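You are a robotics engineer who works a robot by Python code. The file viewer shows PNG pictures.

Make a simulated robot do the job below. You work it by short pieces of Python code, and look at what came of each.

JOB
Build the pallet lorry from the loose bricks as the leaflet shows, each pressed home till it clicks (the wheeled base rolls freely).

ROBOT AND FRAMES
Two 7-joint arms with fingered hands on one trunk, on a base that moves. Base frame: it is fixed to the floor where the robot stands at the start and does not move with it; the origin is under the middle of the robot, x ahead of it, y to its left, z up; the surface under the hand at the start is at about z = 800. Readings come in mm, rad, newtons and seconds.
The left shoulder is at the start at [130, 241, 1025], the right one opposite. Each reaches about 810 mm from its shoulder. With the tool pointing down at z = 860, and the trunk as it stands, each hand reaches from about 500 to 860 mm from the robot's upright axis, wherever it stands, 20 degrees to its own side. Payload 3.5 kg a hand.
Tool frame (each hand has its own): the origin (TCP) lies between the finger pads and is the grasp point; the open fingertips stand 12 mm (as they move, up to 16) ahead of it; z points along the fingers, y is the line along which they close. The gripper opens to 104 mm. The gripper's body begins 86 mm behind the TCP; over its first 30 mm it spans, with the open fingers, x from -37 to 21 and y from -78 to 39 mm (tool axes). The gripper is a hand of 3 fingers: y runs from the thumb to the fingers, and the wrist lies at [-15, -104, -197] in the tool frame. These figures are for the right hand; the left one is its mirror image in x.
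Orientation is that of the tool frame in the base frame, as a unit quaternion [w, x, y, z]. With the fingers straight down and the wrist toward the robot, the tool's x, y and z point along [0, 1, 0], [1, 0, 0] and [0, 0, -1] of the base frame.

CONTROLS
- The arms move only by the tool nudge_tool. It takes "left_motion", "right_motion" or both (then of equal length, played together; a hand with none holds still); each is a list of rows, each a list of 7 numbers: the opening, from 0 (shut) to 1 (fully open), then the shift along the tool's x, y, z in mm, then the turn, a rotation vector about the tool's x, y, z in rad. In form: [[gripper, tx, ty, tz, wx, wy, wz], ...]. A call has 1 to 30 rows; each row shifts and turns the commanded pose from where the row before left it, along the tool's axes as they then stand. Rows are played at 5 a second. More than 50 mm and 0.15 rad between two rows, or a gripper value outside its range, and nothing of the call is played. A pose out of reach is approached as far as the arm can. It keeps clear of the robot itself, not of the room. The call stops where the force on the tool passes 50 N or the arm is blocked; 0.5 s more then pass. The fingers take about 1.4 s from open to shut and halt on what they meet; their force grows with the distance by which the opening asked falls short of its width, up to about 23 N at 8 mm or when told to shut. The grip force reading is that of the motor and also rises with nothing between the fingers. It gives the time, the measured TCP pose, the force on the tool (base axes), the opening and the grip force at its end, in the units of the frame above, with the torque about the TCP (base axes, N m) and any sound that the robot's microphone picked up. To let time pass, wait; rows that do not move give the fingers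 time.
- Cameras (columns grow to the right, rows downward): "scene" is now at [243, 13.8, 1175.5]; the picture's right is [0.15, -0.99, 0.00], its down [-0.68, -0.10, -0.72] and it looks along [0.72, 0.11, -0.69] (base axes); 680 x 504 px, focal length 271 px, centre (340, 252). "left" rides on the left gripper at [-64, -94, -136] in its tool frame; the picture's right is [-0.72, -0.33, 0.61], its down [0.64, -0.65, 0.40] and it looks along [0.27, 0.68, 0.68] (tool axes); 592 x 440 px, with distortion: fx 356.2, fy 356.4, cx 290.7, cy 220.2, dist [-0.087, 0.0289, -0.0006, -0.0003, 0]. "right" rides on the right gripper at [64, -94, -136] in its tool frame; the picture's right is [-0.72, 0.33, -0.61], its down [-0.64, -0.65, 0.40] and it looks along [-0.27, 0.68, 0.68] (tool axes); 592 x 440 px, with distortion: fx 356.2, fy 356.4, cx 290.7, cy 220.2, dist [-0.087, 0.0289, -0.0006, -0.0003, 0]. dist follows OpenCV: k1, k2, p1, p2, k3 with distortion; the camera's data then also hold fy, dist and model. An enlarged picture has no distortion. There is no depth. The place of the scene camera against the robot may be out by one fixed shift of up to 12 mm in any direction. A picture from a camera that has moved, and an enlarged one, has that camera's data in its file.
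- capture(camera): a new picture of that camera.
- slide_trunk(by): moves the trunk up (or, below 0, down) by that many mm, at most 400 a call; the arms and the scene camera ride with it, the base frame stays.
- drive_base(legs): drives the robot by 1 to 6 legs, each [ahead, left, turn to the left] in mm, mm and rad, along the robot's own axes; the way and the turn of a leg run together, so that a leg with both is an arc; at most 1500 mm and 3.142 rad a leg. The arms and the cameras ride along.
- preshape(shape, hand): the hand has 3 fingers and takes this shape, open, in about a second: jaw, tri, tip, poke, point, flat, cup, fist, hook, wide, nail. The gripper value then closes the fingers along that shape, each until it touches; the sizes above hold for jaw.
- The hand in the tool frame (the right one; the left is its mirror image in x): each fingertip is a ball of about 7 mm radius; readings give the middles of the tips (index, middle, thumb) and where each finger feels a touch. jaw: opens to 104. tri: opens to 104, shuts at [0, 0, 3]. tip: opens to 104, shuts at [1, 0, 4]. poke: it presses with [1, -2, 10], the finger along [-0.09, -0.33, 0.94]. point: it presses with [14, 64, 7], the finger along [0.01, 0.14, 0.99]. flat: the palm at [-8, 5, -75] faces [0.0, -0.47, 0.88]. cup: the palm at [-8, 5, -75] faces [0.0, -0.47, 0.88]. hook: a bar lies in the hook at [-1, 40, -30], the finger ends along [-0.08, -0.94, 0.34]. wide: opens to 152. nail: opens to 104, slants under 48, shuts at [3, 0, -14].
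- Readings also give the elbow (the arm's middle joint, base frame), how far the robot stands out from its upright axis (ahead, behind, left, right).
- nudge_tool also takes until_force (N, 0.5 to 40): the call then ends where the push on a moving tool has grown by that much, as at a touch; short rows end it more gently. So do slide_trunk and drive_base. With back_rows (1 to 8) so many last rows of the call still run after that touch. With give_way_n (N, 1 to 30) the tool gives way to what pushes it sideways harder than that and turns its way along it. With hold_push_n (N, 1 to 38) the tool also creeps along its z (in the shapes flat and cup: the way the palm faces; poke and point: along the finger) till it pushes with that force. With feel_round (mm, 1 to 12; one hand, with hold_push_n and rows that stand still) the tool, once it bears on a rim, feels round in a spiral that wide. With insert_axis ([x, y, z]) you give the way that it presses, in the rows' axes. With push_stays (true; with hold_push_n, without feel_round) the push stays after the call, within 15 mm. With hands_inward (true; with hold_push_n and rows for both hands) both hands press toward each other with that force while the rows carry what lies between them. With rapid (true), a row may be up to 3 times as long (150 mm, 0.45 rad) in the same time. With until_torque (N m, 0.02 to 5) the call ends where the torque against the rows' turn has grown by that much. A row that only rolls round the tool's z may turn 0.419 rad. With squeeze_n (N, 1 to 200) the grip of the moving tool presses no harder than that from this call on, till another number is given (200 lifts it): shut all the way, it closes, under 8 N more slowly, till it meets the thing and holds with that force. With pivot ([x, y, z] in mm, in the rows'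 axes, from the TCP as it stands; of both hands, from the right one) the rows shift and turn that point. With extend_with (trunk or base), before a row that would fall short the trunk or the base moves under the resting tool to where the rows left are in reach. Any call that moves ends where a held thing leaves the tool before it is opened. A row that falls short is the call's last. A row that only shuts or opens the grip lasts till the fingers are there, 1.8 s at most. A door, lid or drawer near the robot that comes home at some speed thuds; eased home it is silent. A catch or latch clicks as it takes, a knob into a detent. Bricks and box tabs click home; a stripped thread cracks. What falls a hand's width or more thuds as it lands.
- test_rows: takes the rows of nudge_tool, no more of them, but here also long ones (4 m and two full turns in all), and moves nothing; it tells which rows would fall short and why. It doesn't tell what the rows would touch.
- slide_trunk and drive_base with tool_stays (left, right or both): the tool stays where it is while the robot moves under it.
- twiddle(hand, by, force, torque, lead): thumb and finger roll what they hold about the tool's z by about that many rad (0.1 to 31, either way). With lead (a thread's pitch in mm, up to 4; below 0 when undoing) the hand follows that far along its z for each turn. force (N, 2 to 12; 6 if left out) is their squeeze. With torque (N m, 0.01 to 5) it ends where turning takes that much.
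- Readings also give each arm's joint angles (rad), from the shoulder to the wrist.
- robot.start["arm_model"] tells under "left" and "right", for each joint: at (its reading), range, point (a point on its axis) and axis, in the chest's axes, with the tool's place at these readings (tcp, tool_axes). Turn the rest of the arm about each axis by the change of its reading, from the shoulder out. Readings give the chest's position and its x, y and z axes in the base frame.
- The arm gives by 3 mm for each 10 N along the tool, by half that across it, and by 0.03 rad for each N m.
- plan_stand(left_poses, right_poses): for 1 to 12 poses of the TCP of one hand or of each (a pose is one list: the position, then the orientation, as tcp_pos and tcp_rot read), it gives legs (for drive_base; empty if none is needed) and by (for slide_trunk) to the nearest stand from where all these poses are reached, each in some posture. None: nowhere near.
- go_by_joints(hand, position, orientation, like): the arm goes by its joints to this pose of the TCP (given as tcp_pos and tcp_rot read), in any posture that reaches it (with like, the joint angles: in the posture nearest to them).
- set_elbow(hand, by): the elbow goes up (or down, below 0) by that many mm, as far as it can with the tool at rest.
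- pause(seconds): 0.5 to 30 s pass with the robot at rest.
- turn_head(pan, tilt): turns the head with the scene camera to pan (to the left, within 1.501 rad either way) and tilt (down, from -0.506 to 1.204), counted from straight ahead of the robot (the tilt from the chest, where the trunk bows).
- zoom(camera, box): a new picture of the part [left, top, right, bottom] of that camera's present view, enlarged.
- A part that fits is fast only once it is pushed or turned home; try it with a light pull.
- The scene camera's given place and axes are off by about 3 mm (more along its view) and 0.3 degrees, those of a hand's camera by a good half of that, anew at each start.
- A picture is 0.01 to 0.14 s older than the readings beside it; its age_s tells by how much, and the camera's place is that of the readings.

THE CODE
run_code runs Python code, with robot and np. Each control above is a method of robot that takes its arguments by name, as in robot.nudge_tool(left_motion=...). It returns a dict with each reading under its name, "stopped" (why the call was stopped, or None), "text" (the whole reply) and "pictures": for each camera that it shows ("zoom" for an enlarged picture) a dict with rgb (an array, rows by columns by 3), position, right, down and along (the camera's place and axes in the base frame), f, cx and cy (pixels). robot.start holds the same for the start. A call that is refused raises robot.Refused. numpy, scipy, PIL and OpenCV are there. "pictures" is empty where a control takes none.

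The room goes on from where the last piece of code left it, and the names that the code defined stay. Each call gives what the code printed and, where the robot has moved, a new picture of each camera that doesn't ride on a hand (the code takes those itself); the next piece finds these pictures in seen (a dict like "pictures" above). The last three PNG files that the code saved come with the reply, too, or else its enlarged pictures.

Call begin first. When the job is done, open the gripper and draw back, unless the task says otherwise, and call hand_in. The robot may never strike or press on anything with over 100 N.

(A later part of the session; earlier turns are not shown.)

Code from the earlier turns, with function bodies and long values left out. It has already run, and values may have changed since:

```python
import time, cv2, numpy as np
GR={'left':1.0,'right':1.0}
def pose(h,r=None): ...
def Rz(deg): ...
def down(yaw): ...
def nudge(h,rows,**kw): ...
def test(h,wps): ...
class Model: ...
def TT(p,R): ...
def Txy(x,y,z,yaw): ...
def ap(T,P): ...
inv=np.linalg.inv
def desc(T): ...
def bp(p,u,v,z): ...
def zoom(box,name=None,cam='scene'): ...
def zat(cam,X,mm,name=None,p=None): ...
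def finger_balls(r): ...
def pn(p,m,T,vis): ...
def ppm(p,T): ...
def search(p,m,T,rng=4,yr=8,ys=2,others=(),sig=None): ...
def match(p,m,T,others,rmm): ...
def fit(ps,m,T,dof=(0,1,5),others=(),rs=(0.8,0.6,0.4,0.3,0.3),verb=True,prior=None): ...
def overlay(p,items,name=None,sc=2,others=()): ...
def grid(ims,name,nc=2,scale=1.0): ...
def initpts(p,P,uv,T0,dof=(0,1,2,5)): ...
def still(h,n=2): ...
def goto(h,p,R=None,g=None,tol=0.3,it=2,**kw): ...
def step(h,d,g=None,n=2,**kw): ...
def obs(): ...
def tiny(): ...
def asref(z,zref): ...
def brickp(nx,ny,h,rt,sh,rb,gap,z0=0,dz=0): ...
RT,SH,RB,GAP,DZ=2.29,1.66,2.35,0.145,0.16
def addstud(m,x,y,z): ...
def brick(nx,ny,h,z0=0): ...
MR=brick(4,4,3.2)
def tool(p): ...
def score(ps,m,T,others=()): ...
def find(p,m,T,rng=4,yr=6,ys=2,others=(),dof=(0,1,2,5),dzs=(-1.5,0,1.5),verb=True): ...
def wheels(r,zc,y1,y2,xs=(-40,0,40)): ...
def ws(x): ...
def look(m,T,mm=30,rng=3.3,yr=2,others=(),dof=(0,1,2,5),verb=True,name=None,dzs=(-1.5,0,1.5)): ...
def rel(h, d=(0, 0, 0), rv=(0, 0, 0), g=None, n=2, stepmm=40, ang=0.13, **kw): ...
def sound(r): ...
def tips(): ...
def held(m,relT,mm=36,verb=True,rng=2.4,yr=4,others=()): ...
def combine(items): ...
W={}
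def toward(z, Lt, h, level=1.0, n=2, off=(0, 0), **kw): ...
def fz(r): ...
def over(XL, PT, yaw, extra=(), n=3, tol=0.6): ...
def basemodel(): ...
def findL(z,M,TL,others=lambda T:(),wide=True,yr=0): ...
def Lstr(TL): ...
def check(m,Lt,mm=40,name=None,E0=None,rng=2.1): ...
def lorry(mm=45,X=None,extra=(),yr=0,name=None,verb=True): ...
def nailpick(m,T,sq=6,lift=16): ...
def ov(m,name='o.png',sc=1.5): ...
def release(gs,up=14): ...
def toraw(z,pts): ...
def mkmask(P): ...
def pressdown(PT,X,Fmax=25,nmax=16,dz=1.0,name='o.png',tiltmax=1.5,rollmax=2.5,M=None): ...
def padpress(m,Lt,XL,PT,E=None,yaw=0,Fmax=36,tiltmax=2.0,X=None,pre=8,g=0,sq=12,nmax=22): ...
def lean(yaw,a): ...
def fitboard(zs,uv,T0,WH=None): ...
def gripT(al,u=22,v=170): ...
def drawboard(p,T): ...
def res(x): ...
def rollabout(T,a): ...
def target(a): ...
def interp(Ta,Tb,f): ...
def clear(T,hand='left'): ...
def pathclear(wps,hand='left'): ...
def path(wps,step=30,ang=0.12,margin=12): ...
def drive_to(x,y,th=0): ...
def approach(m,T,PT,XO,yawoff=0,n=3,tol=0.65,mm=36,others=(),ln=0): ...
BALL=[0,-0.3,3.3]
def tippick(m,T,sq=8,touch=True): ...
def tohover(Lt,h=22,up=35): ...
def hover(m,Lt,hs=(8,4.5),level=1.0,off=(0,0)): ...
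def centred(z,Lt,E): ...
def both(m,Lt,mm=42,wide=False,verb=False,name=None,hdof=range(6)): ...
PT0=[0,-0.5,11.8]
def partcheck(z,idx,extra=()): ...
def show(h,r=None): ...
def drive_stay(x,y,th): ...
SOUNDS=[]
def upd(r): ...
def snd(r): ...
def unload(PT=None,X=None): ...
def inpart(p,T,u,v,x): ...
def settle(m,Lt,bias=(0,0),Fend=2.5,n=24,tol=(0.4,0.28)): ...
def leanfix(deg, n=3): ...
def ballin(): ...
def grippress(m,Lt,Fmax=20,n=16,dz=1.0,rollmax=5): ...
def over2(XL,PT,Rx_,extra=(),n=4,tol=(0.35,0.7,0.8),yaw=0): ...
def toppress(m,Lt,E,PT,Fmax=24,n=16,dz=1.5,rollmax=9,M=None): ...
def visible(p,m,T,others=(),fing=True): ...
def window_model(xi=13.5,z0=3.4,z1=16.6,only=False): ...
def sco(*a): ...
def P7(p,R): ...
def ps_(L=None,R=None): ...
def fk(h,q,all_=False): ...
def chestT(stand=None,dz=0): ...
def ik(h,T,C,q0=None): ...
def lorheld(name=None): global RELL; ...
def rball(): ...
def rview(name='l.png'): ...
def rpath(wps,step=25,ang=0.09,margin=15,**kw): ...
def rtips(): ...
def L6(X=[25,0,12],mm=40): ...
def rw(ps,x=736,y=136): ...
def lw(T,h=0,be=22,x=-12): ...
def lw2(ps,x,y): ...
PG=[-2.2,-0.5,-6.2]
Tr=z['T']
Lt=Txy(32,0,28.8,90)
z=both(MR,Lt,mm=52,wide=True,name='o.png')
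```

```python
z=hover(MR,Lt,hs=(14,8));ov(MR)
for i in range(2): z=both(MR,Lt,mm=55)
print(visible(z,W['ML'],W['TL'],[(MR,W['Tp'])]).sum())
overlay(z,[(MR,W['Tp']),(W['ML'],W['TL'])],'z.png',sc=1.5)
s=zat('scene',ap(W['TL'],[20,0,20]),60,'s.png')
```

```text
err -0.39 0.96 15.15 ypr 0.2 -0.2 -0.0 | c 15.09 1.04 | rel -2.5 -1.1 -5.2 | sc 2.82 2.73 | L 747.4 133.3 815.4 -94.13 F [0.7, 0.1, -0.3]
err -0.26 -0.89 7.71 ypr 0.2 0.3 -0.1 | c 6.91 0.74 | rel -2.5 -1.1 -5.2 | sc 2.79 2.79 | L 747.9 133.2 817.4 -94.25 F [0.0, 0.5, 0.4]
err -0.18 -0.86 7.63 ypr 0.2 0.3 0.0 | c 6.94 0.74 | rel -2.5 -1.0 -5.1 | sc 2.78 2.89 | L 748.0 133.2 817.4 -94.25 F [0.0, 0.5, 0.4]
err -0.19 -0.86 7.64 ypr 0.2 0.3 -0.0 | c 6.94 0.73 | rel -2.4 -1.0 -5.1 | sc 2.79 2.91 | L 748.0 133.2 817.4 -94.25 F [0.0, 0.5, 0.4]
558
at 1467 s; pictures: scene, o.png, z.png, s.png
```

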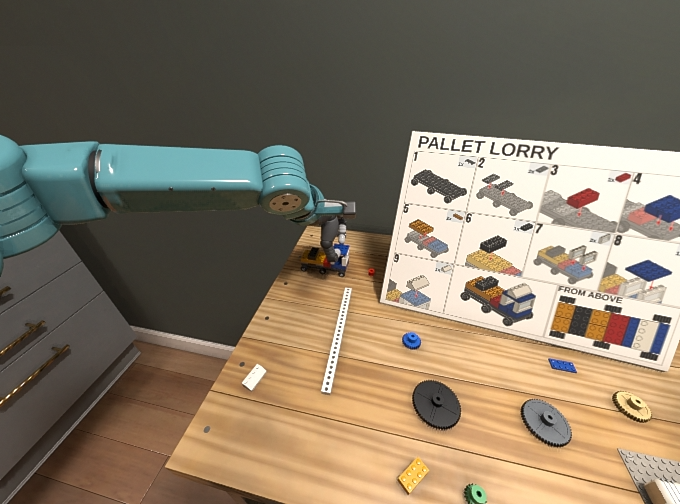

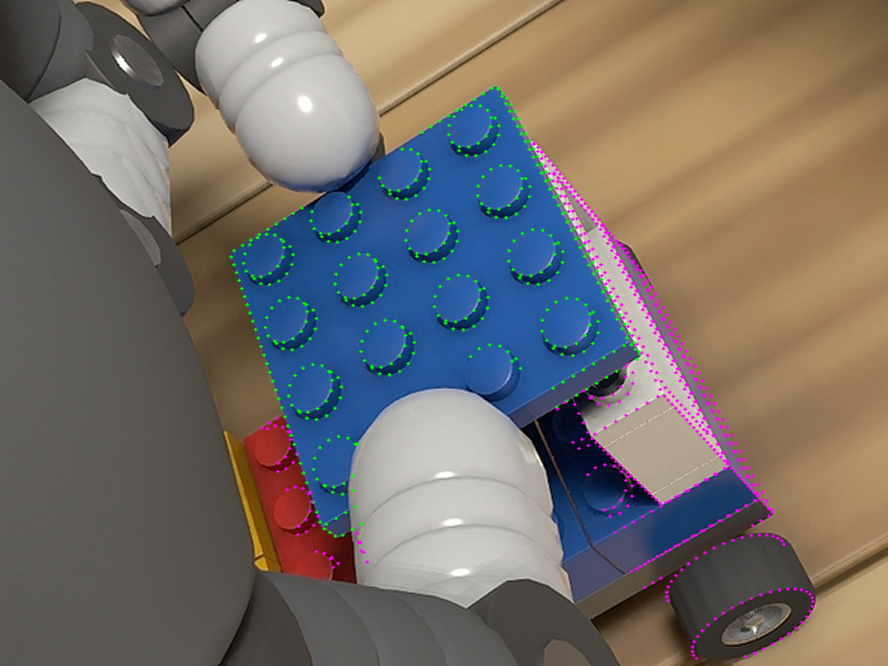

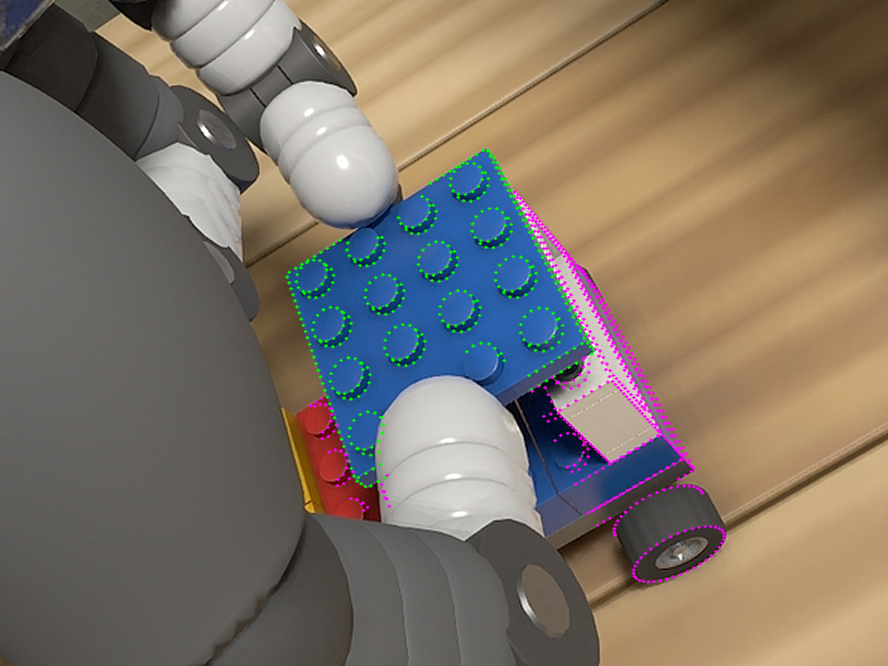

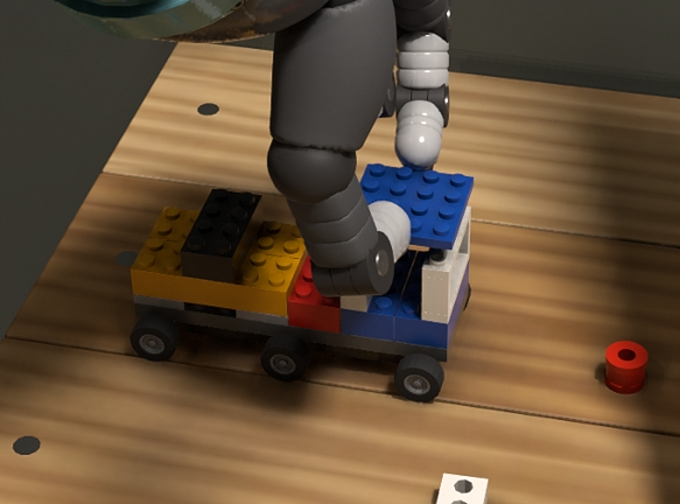

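```python
z=hover(MR,Lt,hs=(4.5,))
z=settle(MR,Lt)
```

```text
err -1.13 0.41 5.20 ypr -1.0 -3.0 0.2 | c 3.90 0.76 | rel -2.5 -2.0 -5.4 | sc 2.80 2.75 | L 748.3 132.2 816.1 -94.18 F [-0.1, 0.1, -0.2]
err 0.08 -0.56 2.94 ypr -0.0 -2.8 0.4 | c 2.76 0.55 | rel -2.4 -1.9 -5.4 | sc 2.82 2.76 | L 747.4 133.0 816.1 -94.18 F [0.6, 0.0, 0.4]
err 0.21 -0.39 3.03 ypr -0.1 -2.9 0.3 | c 3.10 0.44 | rel -2.4 -1.9 -5.4 | sc 2.81 2.76 | L 747.4 133.1 816.1 -94.15 F [0.1, 0.5, 0.3]
err -0.07 0.67 3.17 ypr -0.0 -2.9 0.3 | c 3.41 0.65 | rel -2.4 -1.9 -5.4 | sc 2.82 2.72 | L 747.0 131.4 816.7 -94.18 F [-0.6, 0.1, 0.2]
err 0.38 0.74 3.10 ypr 2.1 -2.1 0.8 | c 3.97 0.56 | rel -2.3 -1.5 -5.4 | sc 2.79 2.72 | L 746.9 131.4 816.7 -94.19 F [-0.6, 0.1, 0.3]
err 0.47 -0.63 2.66 ypr -0.2 -2.2 1.0 | c 3.00 0.75 | rel -2.2 -1.4 -5.3 | sc 2.80 2.78 | L 747.0 132.9 815.9 -94.01 F [-0.9, -0.2, -0.8]
err 0.48 -0.58 2.72 ypr -0.2 -2.2 1.0 | c 3.08 0.71 | rel -2.2 -1.4 -5.3 | sc 2.80 2.78 | L 747.0 132.9 815.8 -94.03 F [0.0, 0.1, 0.3]
err -0.70 0.97 2.72 ypr -2.6 -2.2 1.4 | c 2.24 1.14 | rel -1.5 -1.4 -5.3 | sc 2.81 2.76 | L 747.3 131.9 815.9 -94.09 F [0.5, -0.3, 0.3]
err 0.00 0.25 2.68 ypr -0.2 -2.2 1.6 | c 2.81 0.23 | rel -1.5 -1.5 -5.3 | sc 2.81 2.67 | L 747.2 133.2 815.3 -94.17 F [-0.3, 1.1, 0.9]
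err -0.00 -0.17 1.52 ypr 0.0 -2.4 -0.3 | c 1.43 0.16 | rel -1.6 -1.3 -5.4 | sc 2.82 2.77 | L 748.4 133.0 815.4 -94.29 F [0.0, -0.9, -0.2]
err 0.11 -0.17 1.29 ypr 0.0 -2.1 -0.1 | c 1.34 0.19 | rel -1.6 -1.3 -5.5 | sc 2.81 2.78 | L 748.3 133.0 815.5 -94.21 F [-0.4, 0.4, 2.0]
slide
err 0.01 -0.18 1.20 ypr 0.1 -0.6 -0.1 | c 1.12 0.17 | rel -2.3 -0.8 -5.7 | sc 2.82 2.78 | L 747.1 131.7 815.6 -93.01 F [0.9, 0.3, 1.5]
err 0.09 -0.16 1.08 ypr 0.0 -0.5 -0.0 | c 1.12 0.19 | rel -2.3 -0.7 -5.8 | sc 2.81 2.78 | L 747.0 131.8 815.7 -92.99 F [0.5, -0.3, 3.7]
slide
err 0.14 -0.15 1.02 ypr 0.0 -0.4 0.0 | c 1.13 0.19 | rel -2.3 -0.7 -5.8 | sc 2.81 2.77 | L 747.1 131.7 815.6 -92.95 F [0.6, 0.3, 2.3]
slide
err -0.07 -0.18 1.06 ypr 0.0 -0.5 0.1 | c 0.89 0.14 | rel -2.3 -0.6 -5.9 | sc 2.81 2.78 | L 746.0 132.4 816.1 -92.85 F [2.6, -0.7, 2.5]
err -0.04 -0.16 0.98 ypr -0.0 -0.5 0.1 | c 0.85 0.14 | rel -2.3 -0.6 -5.9 | sc 2.80 2.77 | L 746.0 132.4 816.3 -92.81 F [2.1, -0.8, 3.1]
at 1481 s; pictures: scene, o.png
```

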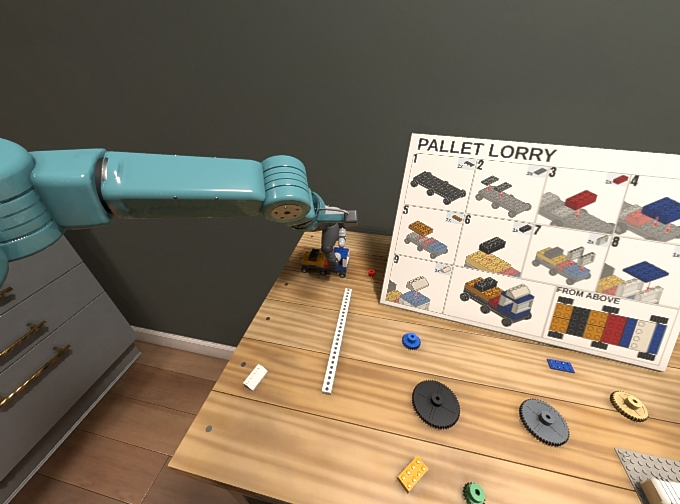

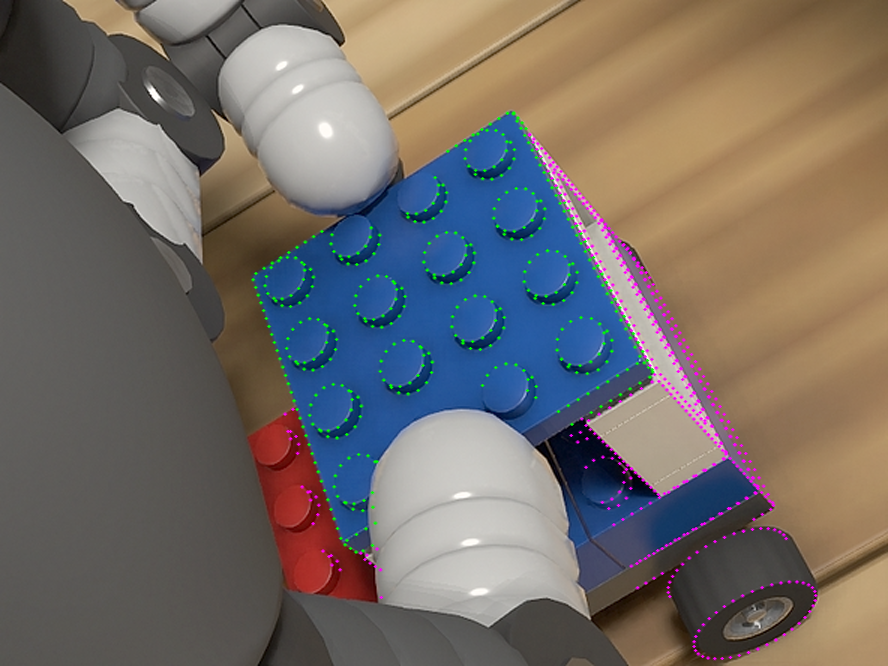

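```python
r=rel('left',[0.8,0,0.8],n=4);print(r['left_mean force']);z=both(MR,Lt)
release([0.26,0.30,0.34,0.38,0.40,0.40],up=20)
z=check(MR,Lt,mm=50,E0=Txy(0,0,1.1,0),name='o.png')
```

```text
[1.09, -0.24, 2.48]
err -0.01 -0.17 1.00 ypr 0.0 -0.2 0.0 | c 0.91 0.16 | rel -2.3 -0.7 -6.1 | sc 2.82 2.80 | L 746.0 132.5 816.2 -92.97 F [1.8, -0.8, 2.8]
left t 1485.9 p [745.8  99.7 858.9] yaw -2.5 tilt 11.8 F [0.3, 0.5, 1.3] w 41.5 gf 0.1
on lorry [0.22 -0.10 0.88] yaw 0.08 pitch -0.24 roll -0.04 | z if centred 1.15 (miss 0.17) | sc 2.79 2.91 | L 745.5 132.3 816.6 -93.32
at 1486 s; pictures: scene, o.png
```

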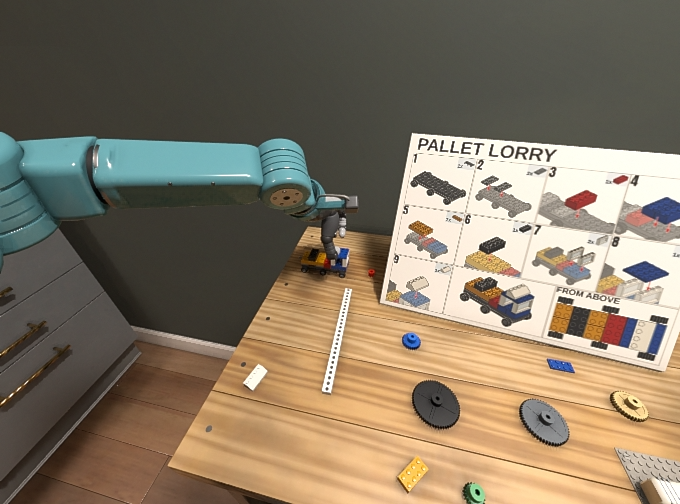

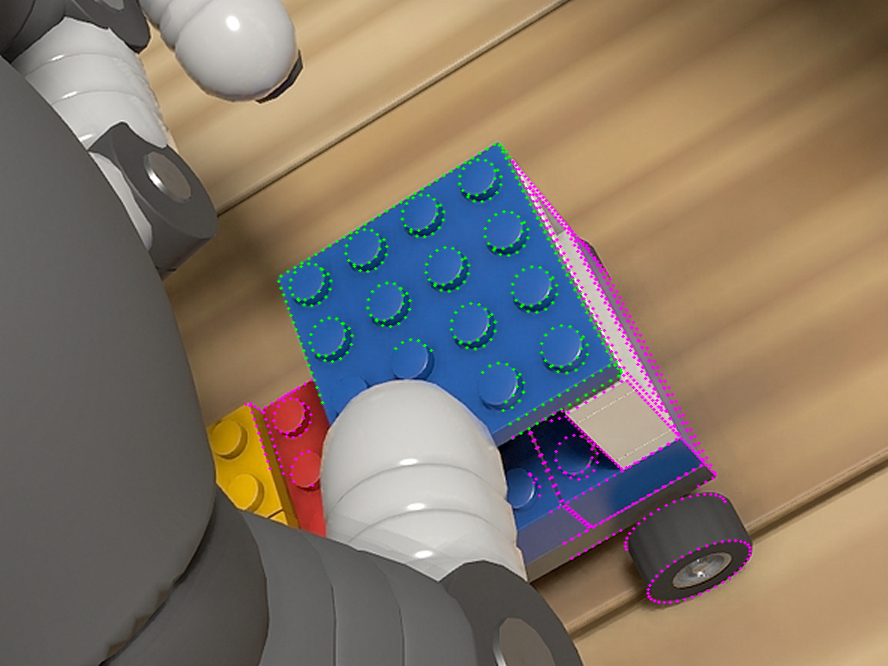

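```python
path([((742,103,895),down(-3.3))],step=15)
r=upd(robot.preshape(shape='tip',hand='left'));GR['left']=1.0
r=nudge('left',[[0.04,0,0,0,0,0,0]]*8,squeeze_n=12);still('left',2)
z=check(MR,Lt,mm=50,E0=Txy(0,0,1.1,0))
r=padpress(MR,Lt,[29.8,0,28.8+1.1+3.2+1.66],PT0,E=Txy(0,0,1.1,0),g=0.04,X=[36,0,18],Fmax=36,nmax=22)
```

```text
left t 1487.6 p [741.9 103.4 895.5] yaw -2.9 tilt 0.3 F [-0.1, -0.1, 0.0] w 41.5 gf 0.0
  clearance board, wall [ 83. 107.]
on lorry [0.03 -0.10 1.07] yaw 0.10 pitch -0.14 roll -0.15 | z if centred 1.03 (miss 0.10) | sc 2.77 2.85 | L 746.5 131.9 816.7 -93.37
[[-1.3, 9.4, 3.2], [8.6, -3.8, -47.5], [0.2, -10.3, 3.1]]
over: off [  2.697  -2.544 -24.664]
over: off [ 0.368  1.299 -6.536]
over: off [-0.482 -0.707  0.577]
over: off [ 0.24  -0.163  0.433]
0 F [-1.   0.5  1.3] pt [30.  -1.4 35.7] L 746.4 132.3 yaw -93.3 tilt 0.4 -0.1 sc 2.85 []
1 F [-1.1  0.   2.8] pt [29.5 -0.8 35.6] L 747.8 132.4 yaw -93.4 tilt 0.4 -0.1 sc 2.82 []
2 F [-2.2  0.6  6.1] pt [29.2 -1.5 34.9] L 746.2 131.5 yaw -93.3 tilt 0.4 -0.2 sc 2.82 []
3 F [-2.8  1.3  8.3] pt [29.7 -1.2 34.6] L 746.2 131.4 yaw -93.3 tilt 0.4 -0.2 sc 2.81 []
4 F [-4.4  0.9  9.4] pt [29.6 -1.4 34.1] L 745.4 131.2 yaw -93.3 tilt 0.4 -0.2 sc 2.85 []
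5 F [-4.5  0.2 12.9] pt [29.7 -1.4 34.1] L 746.4 131.7 yaw -93.3 tilt 0.3 -0.3 sc 2.87 []
6 F [-6.   0.1 16.3] pt [29.7 -1.9 34. ] L 746.3 130.4 yaw -93.2 tilt 0.3 -0.1 sc 2.88 []
7 F [-4.5 -0.3 16.7] pt [30.4 -0.4 31.8] L 747.0 132.0 yaw -93.3 tilt 0.4 -0.1 sc 2.81 []
8 F [-3.   0.  18.3] pt [31.  -1.  31.7] L 745.9 132.2 yaw -93.2 tilt 0.5 -0.3 sc 2.86 []
9 F [-5.   0.6 22. ] pt [30.7 -0.9 31.6] L 746.2 130.6 yaw -93.1 tilt 0.2 -0.3 sc 2.84 []
10 F [-4.   0.  25.7] pt [30.7 -0.7 31.4] L 746.2 130.4 yaw -93.1 tilt 0.2 -0.3 sc 2.84 []
11 F [-2.9 -0.1 27.7] pt [30.5 -0.9 31.1] L 746.3 129.8 yaw -93.2 tilt 0.4 -0.2 sc 2.86 []
   >> 1508.6 heard: click
12 F [-4.9  0.  30. ] pt [30.5 -0.9 31.1] L 746.3 130.1 yaw -93.1 tilt 0.4 -0.2 sc 2.80 []
[[-2.5, 3.4, 1.2], [8.2, -1.8, -58.7], [-0.5, -5.6, 0.6]]
at 1509 s; pictures: scene, o.png
```

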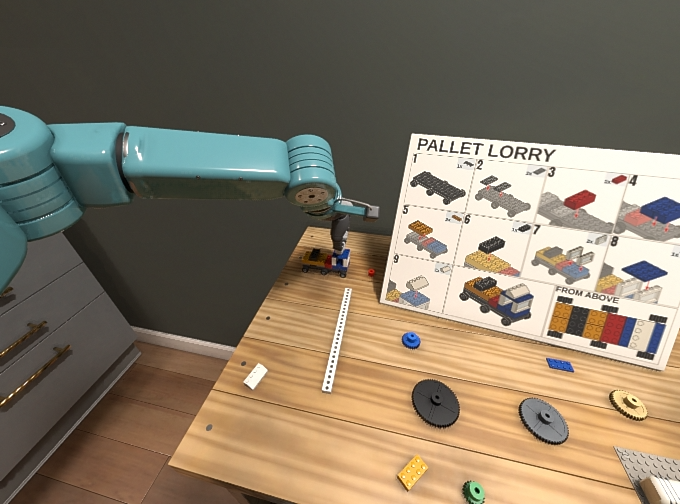

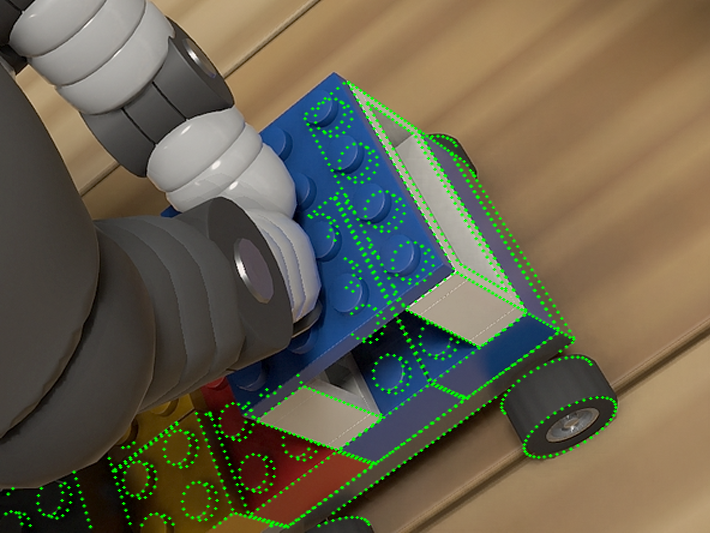

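```python
r=rel('left',[0,0,-2],n=5);print(r['left_mean force'])
W['occ']=lambda T:[(MR,T@Lt)]
unload(X=[34,0,18])
z=check(MR,Lt,mm=50,E0=Txy(0,0,0.1,0),name='o.png');print(SOUNDS[-4:])
```

```text
[-5.35, 0.2, 34.74]
STOPPED stopped in row 11 (left hand): the held thing left the tool; the commanded pose is now the measured one
eased [0.2, 0.2, 1.2] 6.5 0.1
  lift 0.7 gf 0.0 [745.15 132.81 816.33] yaw -93.00 pitch 0.31 roll -0.18 sc 2.77
  lift 0.4 gf 0.0 [747.17 133.81 816.15] yaw -92.67 pitch 1.65 roll -0.65 sc 2.01
Traceback (most recent call last):
  File "code183", line 3, in <module>
    unload(X=[34,0,18])
    ~~~~~~^^^^^^^^^^^^^
Exception: lorry follows the fingers?
at 1515 s; pictures: scene, o.png
```

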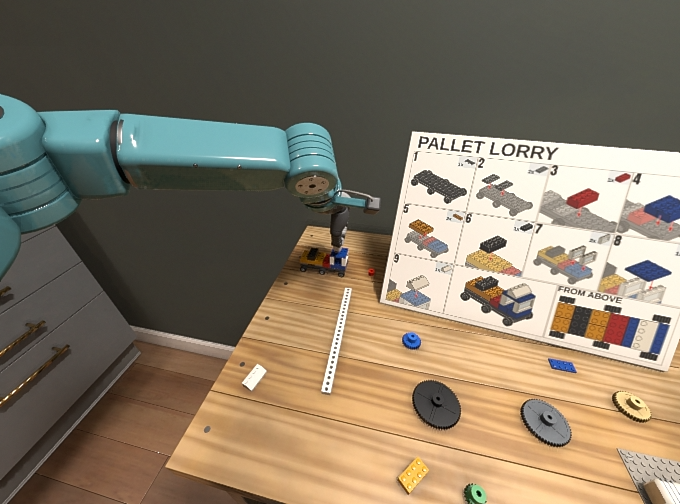

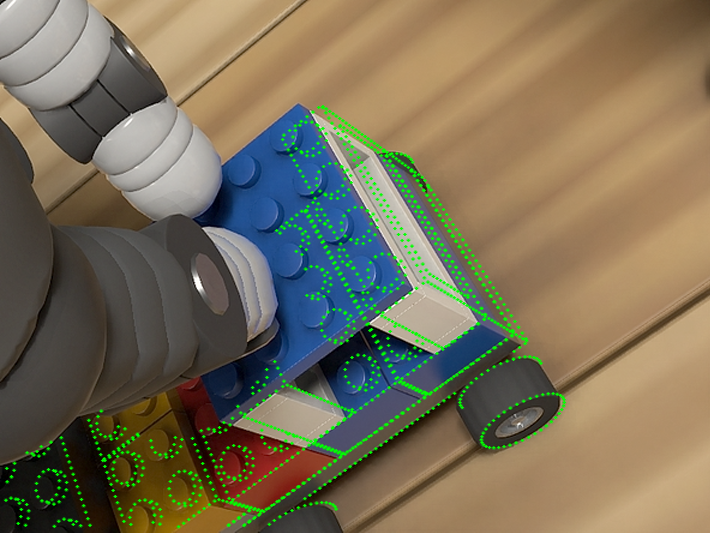

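```python
M2=combine(W['parts']+[(MR,Lt)])
z=zat('left',ap(W['TL'],[30,0,18]),55);T=find(z,M2,Txy(746,134,816,-93),rng=6,yr=2,ys=1,dof=range(6));print(score(z,M2,T));print(np.round(ap(inv(T)@tool(z),tips()),1));show('left')
W['TL']=Txy(T[0,3],T[1,3],815.9,np.degrees(np.arctan2(T[1,0],T[0,0])))
overlay(z,[(M2,T)],'o.png',sc=1.2)
```

```text
[746.99 134.57 816.73] yaw -93.01 pitch 0.28 roll -0.01 n 1562/1640 med 0.053
2.8774971507181775
[[32.2  9.7 46.4]
 [21.2 -3.6 97.5]
 [31.4 -8.9 47.4]]
left t 1515.0 p [745.7 102.3 865.8] yaw -3.6 tilt 0.3 F [-0.2, -1.0, 0.4] w 5.1 gf 0.0
at 1515 s; pictures: o.png
```

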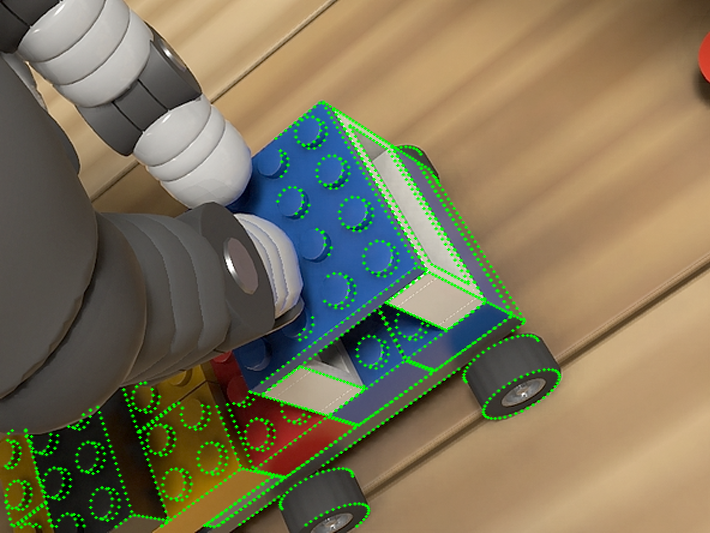

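```python
r=rel('left',[0,25,28],stepmm=8);nudge('left',[[0.42,0,0,0,0,0,0]]*3)
z=check(MR,Lt,mm=50,E0=Txy(0,0,0.1,0),name='o.png');print(SOUNDS[-4:])
```

```text
on lorry [0.14 -0.04 -0.38] yaw 0.13 pitch -0.38 roll 0.33 | z if centred -0.17 (miss 0.09) | sc 2.80 2.94 | L 747.8 134.8 815.8 -93.10
[(981.4, 'heard: click'), (1109.6, 'heard: click'), (1371.3, 'heard: click'), (1508.6, 'heard: click')]
(z, idx, extra=())
at 1518 s; pictures: scene, o.png
```

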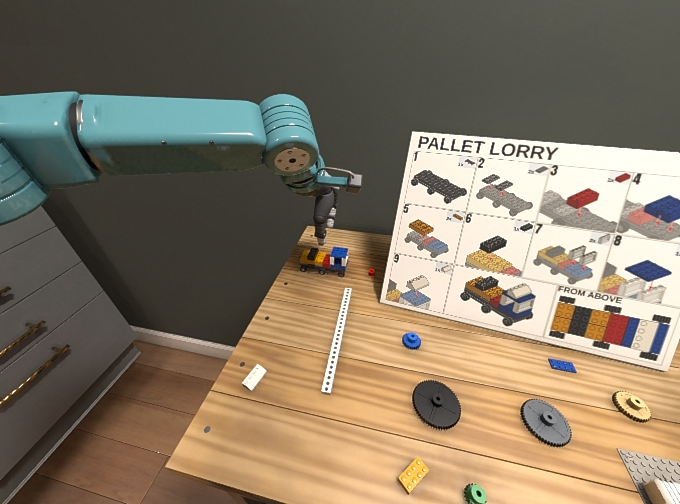

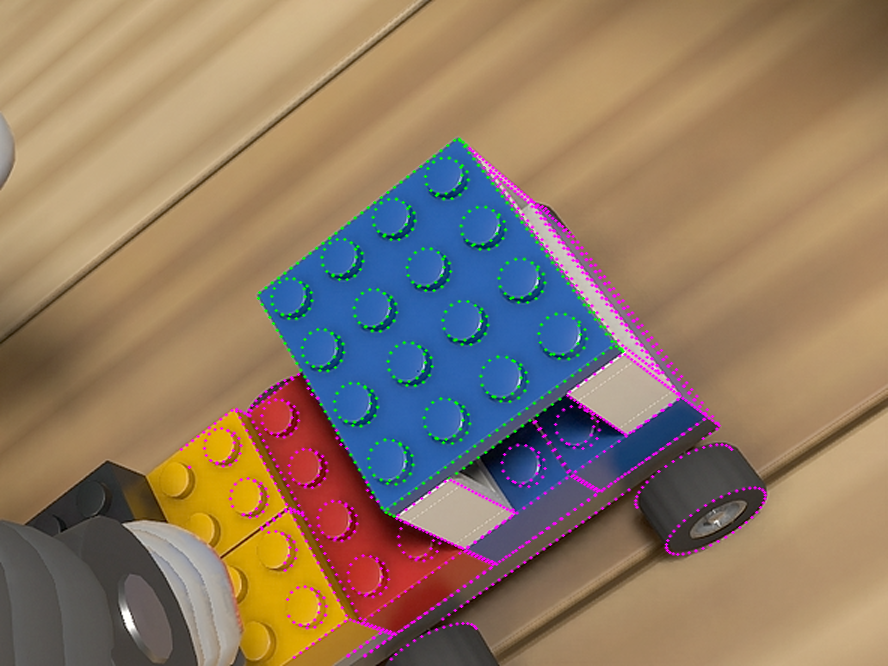

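```python
W['parts'].append((MR,Lt));W['ML']=combine(W['parts']);W['occ']=lambda T:()
wps=[((650,170,920),down(-10)),((540,186,890),down(-20)),((495,186,860),down(-25))]
print(test('left',wps+[((492,186,808),down(-25))]))
for st in [None,(0,0,0),(-20,-20,-0.1),(20,-20,-0.2)]:
    q,e,m=ik('left',TT((492,186,808),down(-25)),chestT(st));print(st,'e %.1f m %.2f'%(e,m),np.round(q,2))
s=zoom([225,352,290,400],'z.png')
```

```text
left hand would fall short: row 3, 4 (row 3: joint 4 at its end (1 is at the shoulder); short by 51.0 mm and 0.07 rad; the last pose is in reach with the trunk moved by 100.0 mm; with extend_with the robot looks for a place from which the rows are in reach)
left fingertips at the last pose, as now bent (base frame): [[518.0, 174.0, 804.0], [492.0, 196.0, 855.0], [464.0, 199.0, 805.0]]
None e 35.4 m 0.01 [ 1.81  1.21 -1.52  2.5   1.12 -1.23  1.01]
(0, 0, 0) e 0.0 m 0.15 [ 2.17  1.09 -1.96  2.37  1.01 -0.99  1.04]
(-20, -20, -0.1) e 0.0 m 0.14 [ 2.19  1.33 -1.97  2.37  1.06 -0.98  0.88]
(20, -20, -0.2) e 15.9 m 0.01 [ 1.84  1.62 -1.59  2.5   1.15 -1.04  0.75]
at 1518 s; pictures: scene, z.png
```

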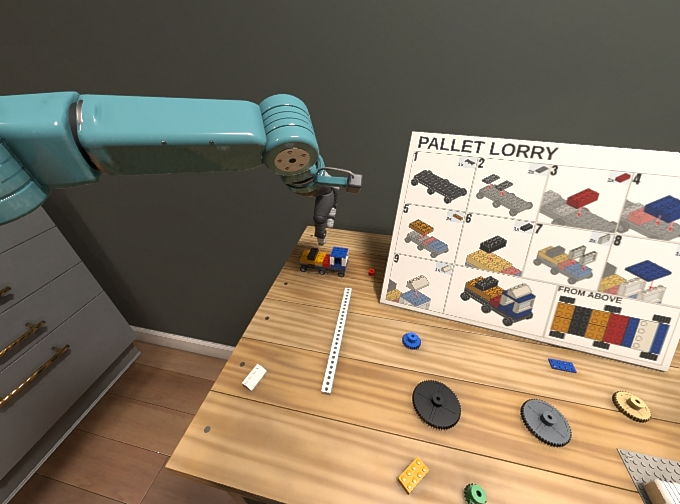

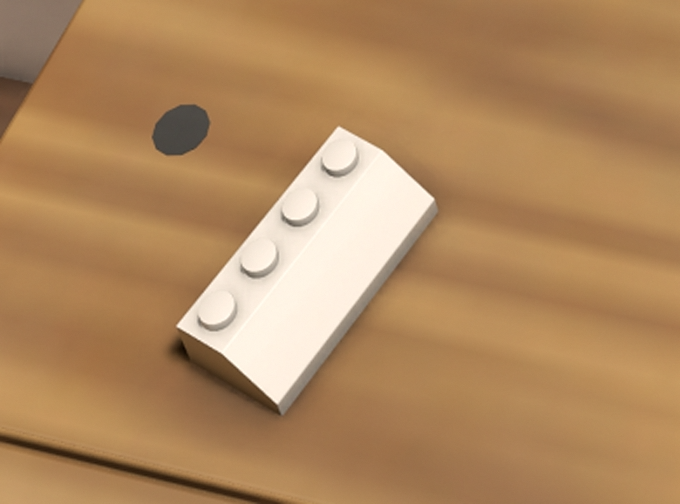

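```python
a=bp(s,339,156,811.3);b=bp(s,215,309,811.3);yw=np.degrees(np.arctan2(*(a-b)[1::-1]));print(a,b,np.linalg.norm(a-b),yw)
path([((680,160,930),down(-8))])
drive_to(-5,-3,0.0)
wps=[((560,186,905),down(-20)),((495,186,862),down(yw))]
print(test('left',wps+[((492,186,808),down(yw))]))
path(wps)
zs=zat('left',[492,186,806],38,'z.png')
```

```text
[505.504 178.25  811.3  ] [482.471 186.113 811.3  ] 24.338163932112476 -18.850851473282873
left t 1520.0 p [679.3 160.9 930.5] yaw -8.0 tilt 0.3 F [1.7, -0.3, 0.0] w 43.0 gf 0.1
  clearance board, wall [109. 113.]
drive None [-7.9, -5.1, -0.013] [] clear 137
every row is in reach
left fingertips at the last pose, as now bent (base frame): [[519.0, 176.0, 804.0], [491.0, 195.0, 855.0], [463.0, 195.0, 805.0]]
left t 1524.6 p [495.8 187.3 862.7] yaw -18.8 tilt 0.2 F [0.2, 0.5, -0.2] w 43.0 gf 0.0
  clearance board, wall [192. 264.]
at 1525 s; pictures: scene, z.png
```

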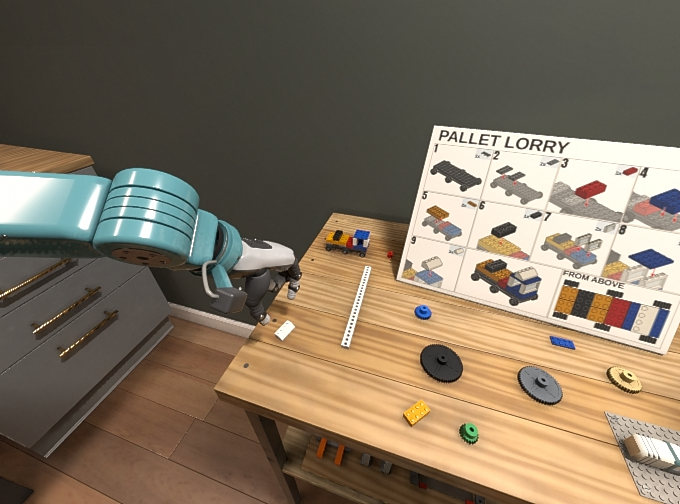

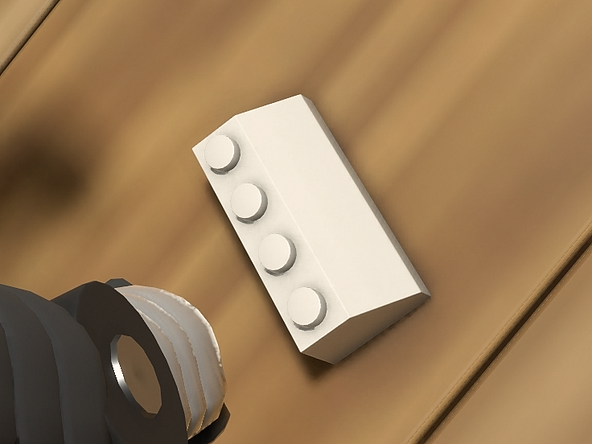

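```python
src='''
def slope2(y0=0.0,lip=1.7,gap=GAP,dz=DZ):
    m=Model();a=8-gap;b=16-gap;prof=[(a,dz),(a,9.6),(y0,9.6),(-a,lip),(-a,dz)]
    for i,(y,z) in enumerate(prof):
        y2,z2=prof[(i+1)%5];m.line([-b,y,z],[b,y,z])
        for x in(-b,b): m.line([x,y,z],[x,y2,z2],m=0.3,ds=0.7)
    n=np.array([0,-(9.6-lip),y0+a]);n/=np.linalg.norm(n)
    m.polys.append((np.vstack([np.eye(3),-np.eye(3),n]),np.r_[b,a,9.6,b,a,-dz,n@[0,y0,9.6]]))
    for i in range(4): addstud(m,8*i-12,4,9.6)
    m.dim=(4,2,9.6);return m.done()
'''
open('lib25.py','w').write(src);exec(src)
MS=slope2()
a=bp(zs,221,151,811.26);b=bp(zs,306,305,811.26);yw=np.degrees(np.arctan2(*(a-b)[1::-1]));c=(a+b)/2-Rz(yw)@[0,4,0];print(c,yw,np.linalg.norm(a-b))
Ts=find(zs,MS,Txy(c[0],c[1],800,yw),rng=2.4,yr=4);print(score(zs,MS,Ts))
for y0 in (-0.3,0,0.15,0.3):
    row=[]
    for lip in (1.2,1.4,1.6,1.8,2.0):
        m=slope2(y0,lip);T=fit(zs,m,Ts,(0,1,2,5),rs=(0.4,0.3,0.25),verb=False);row.append('%.3f(%.1f)'%(score(zs,m,T),T[2,3]))
    print(y0,row)
overlay(zs,[(MS,Ts)],'o.png',sc=2)
```

```text
[490.694 184.782 811.26 ] -18.58751103893052 23.81363005333753
[491.81 185.31 798.49] yaw -18.69 pitch 0.00 roll 0.00 n 252/303 med 0.022
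2.552904492170484
-0.3 ['2.597(798.5)', '2.587(798.5)', '2.596(798.5)', '2.627(798.5)', '2.669(798.5)']
0 ['2.550(798.6)', '2.536(798.5)', '2.541(798.5)', '2.572(798.5)', '2.619(798.5)']
0.15 ['2.623(798.6)', '2.605(798.5)', '2.615(798.5)', '2.646(798.5)', '2.699(798.5)']
0.3 ['2.611(798.5)', '2.587(798.5)', '2.592(798.5)', '2.619(798.5)', '2.673(798.5)']
at 1525 s; pictures: o.png
```

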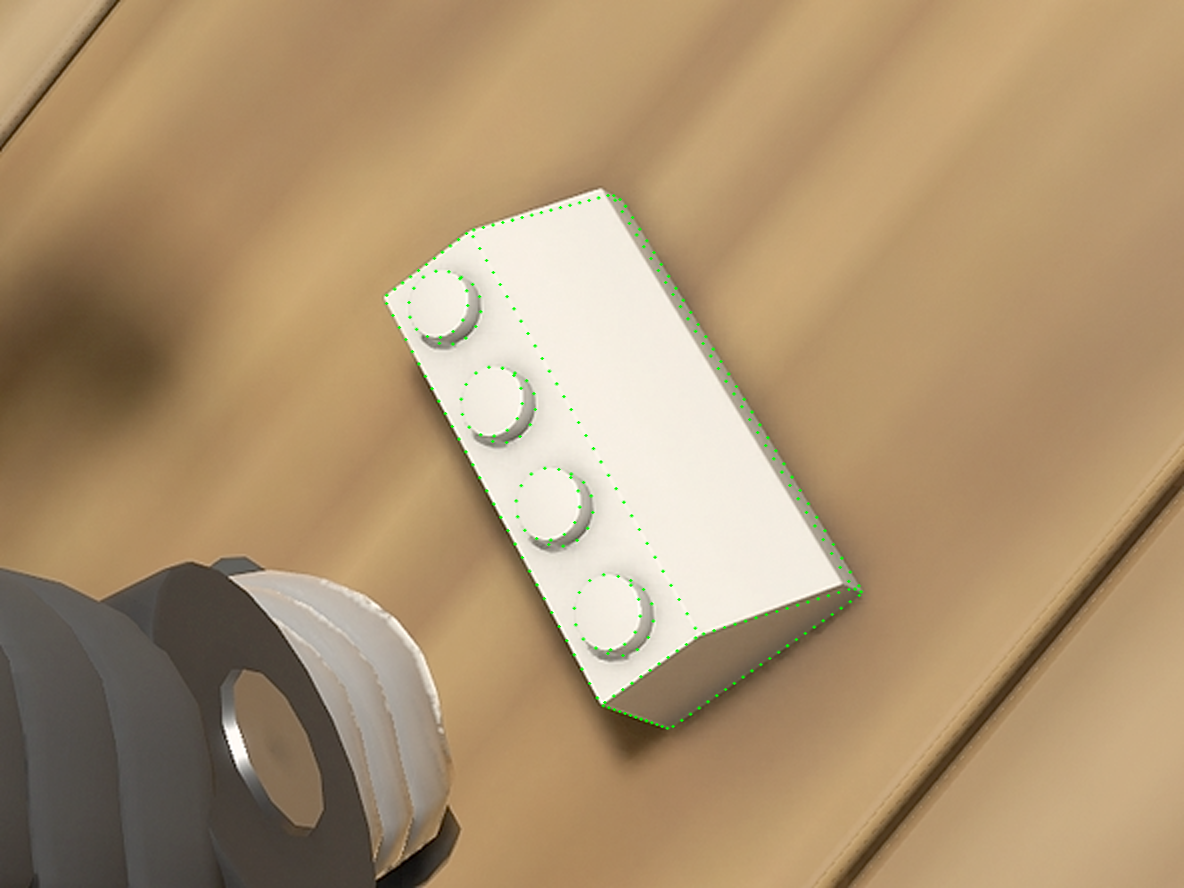

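```python
for y0 in (-0.3,-0.15,0.05,0.15,0.3):
    row=[]
    for lip in (2.2,2.4,2.6,2.8,3.0,3.2):
        m=slope2(y0,lip);T=fit(zs,m,Ts,(0,1,2,5),rs=(0.4,0.3,0.25),verb=False);row.append('%.3f(%.1f)'%(score(zs,m,T),T[2,3]))
    print(y0,row)
for uv in [(843/2,585/2),(601/2,189/2)]: print(inpart(zs,Ts,uv[0],uv[1],-15.86 if uv[1]>200 else 15.86))
print(inpart(zs,Ts,697/2,634/2,-15.86),inpart(zs,Ts,472/2,231/2,15.86))
```

```text
-0.3 ['2.713(798.5)', '2.734(798.4)', '2.743(798.4)', '2.746(798.4)', '2.748(798.4)', '2.747(798.5)']
-0.15 ['2.734(798.5)', '2.755(798.4)', '2.759(798.4)', '2.759(798.4)', '2.763(798.4)', '2.764(798.5)']
0.05 ['2.715(798.5)', '2.738(798.5)', '2.749(798.5)', '2.752(798.5)', '2.755(798.5)', '2.748(798.5)']
0.15 ['2.750(798.5)', '2.773(798.4)', '2.785(798.5)', '2.784(798.5)', '2.786(798.5)', '2.785(798.5)']
0.3 ['2.731(798.5)', '2.758(798.4)', '2.770(798.4)', '2.771(798.4)', '2.769(798.4)', '2.770(798.5)']
[-15.86   -7.728   2.832]
[15.86  -7.772  3.03 ]
[-15.86    0.019   9.77 ] [15.86  -0.042  9.226]
at 1525 s; pictures: none, as the robot has not moved
```

```python
MS=slope2(0.05,2.9)
Ts=approach(MS,Ts,BALL,[0,2.5,26],n=2)
Ts=approach(MS,Ts,BALL,[0,2.5,11],n=4,tol=0.6)
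z=look(MS,Ts,mm=36,name='z.png');Ts=z['T'];print(np.round(ap(inv(Ts)@tool(z),tips()),1),score(z,MS,Ts));show('left')
W['relb']=False
z=tippick(MS,Ts,sq=8,touch=True)
```

```text
approach: off [ -1.4  -1.2 -33.6] rot 0.0 [491.82 185.34 798.48] yaw -18.68 pi sc 2.78
approach: off [0.7 0.5 0.3] rot 0.0 [493.43 185.17 799.18] yaw -18.66 pi sc 2.73
approach: off [ -0.9   0.  -14.9] rot 0.0 [491.63 184.38 799.99] yaw -18.70 pi sc 2.72
approach: off [-0.1  0.2  0. ] rot 0.0 [492.42 183.61 799.05] yaw -18.61 pi sc 2.76
[492.35 183.59 799.12] yaw -18.61 pitch 0.00 roll 0.00 n 209/220 med 0.057
[[ 29.7   2.2  10.1]
 [ -4.   12.1  61.3]
 [-29.3   2.4  11. ]] 2.7576690250604154
left t 1527.2 p [493.5 186.3 815. ] yaw -19.0 tilt 0.1 F [0.2, -0.1, -0.2] w 43.0 gf 0.0
STOPPED stopped in row 5 (left hand): the force on the tool changed by as much as was asked; the commanded pose now lies on the row's line, as far along as the tool got
left t 1530.7 p [492.4 186.6 812. ] yaw -19.0 tilt 0.1 F [-0.2, 0.0, 3.3] w 28.2 gf 8.1
gripped [-2.77 -0.14 13.07] yaw 90.18 pitch 0.94 roll 178.92 [[0.4, 20.3, 4.0], [8.8, -3.7, -55.5], [0.0, -21.7, 3.1]]
left t 1531.5 p [492.3 188.7 826.1] yaw -19.0 tilt 0.2 F [-0.1, -0.1, 0.6] w 28.2 gf 8.3
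lifted [-2.86 -0.02 12.89] yaw 89.89 pitch 0.74 roll 178.85 sc 2.85
at 1532 s; pictures: scene, z.png, o.png
```

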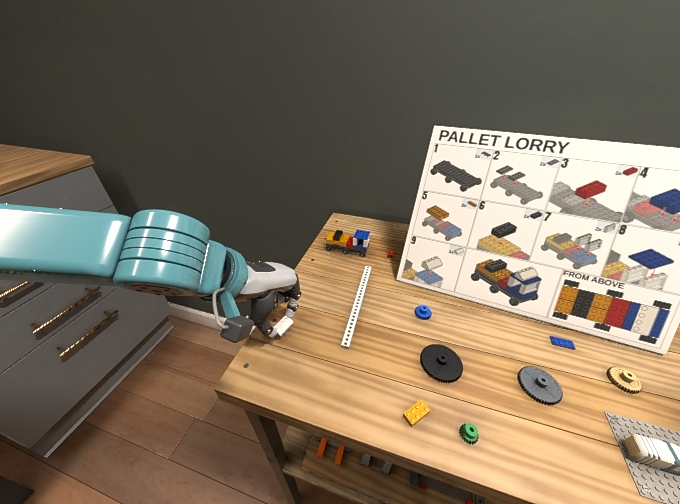

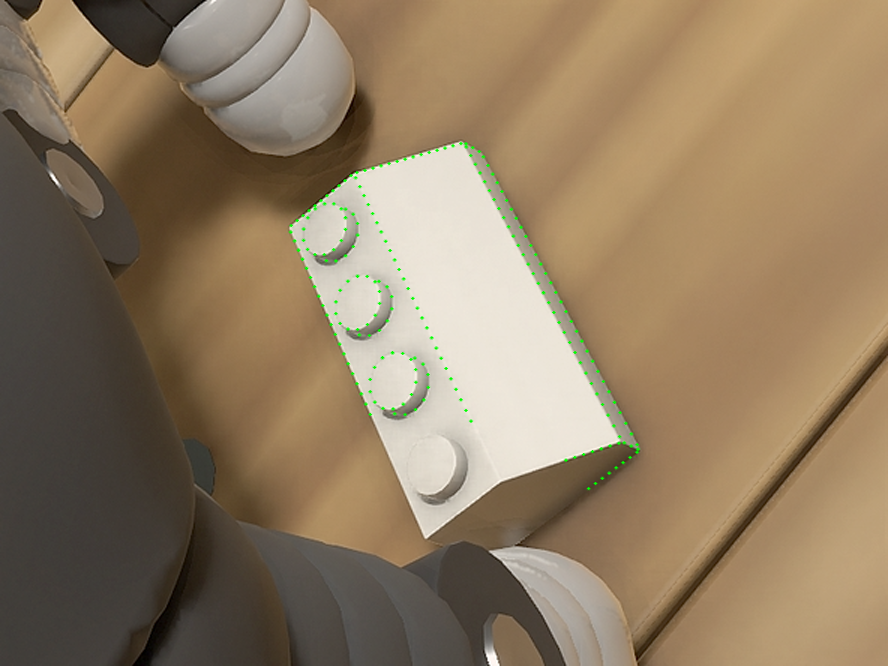

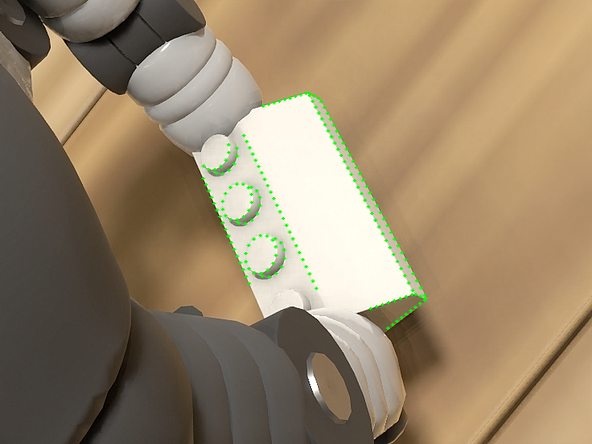

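```python
Lt=Txy(32,0,32,90)
path([((500,186,880),down(-19)),((680,140,915),down(-8))],step=25)
tohover(Lt,h=25,up=20)
z=both(MS,Lt,mm=52,wide=True,name='o.png')
r=upd(robot.turn_head(pan=0.2,tilt=0.35))
s=zat('scene',ap(W['TL'],[20,0,25]),60,'s.png')
```

```text
left t 1535.3 p [680.  140.8 913.8] yaw -7.9 tilt 0.2 F [0.2, 0.4, -0.1] w 28.2 gf 7.6
  clearance board, wall [121. 173.]
hand yaw -3.2
left t 1538.0 p [746.1 107.7 886. ] yaw -3.2 tilt 1.5 F [0.6, 0.1, -0.1] w 28.0 gf 8.2
  clearance board, wall [ 80. 104.]
err 0.60 3.29 24.51 ypr -0.2 0.4 -0.3 | c 28.24 2.40 | rel -2.8 -0.0 12.7 | sc 2.85 2.88 | L 747.9 133.9 815.9 -93.07 F [0.6, 0.1, -0.1]
at 1539 s; pictures: scene, o.png, s.png
```

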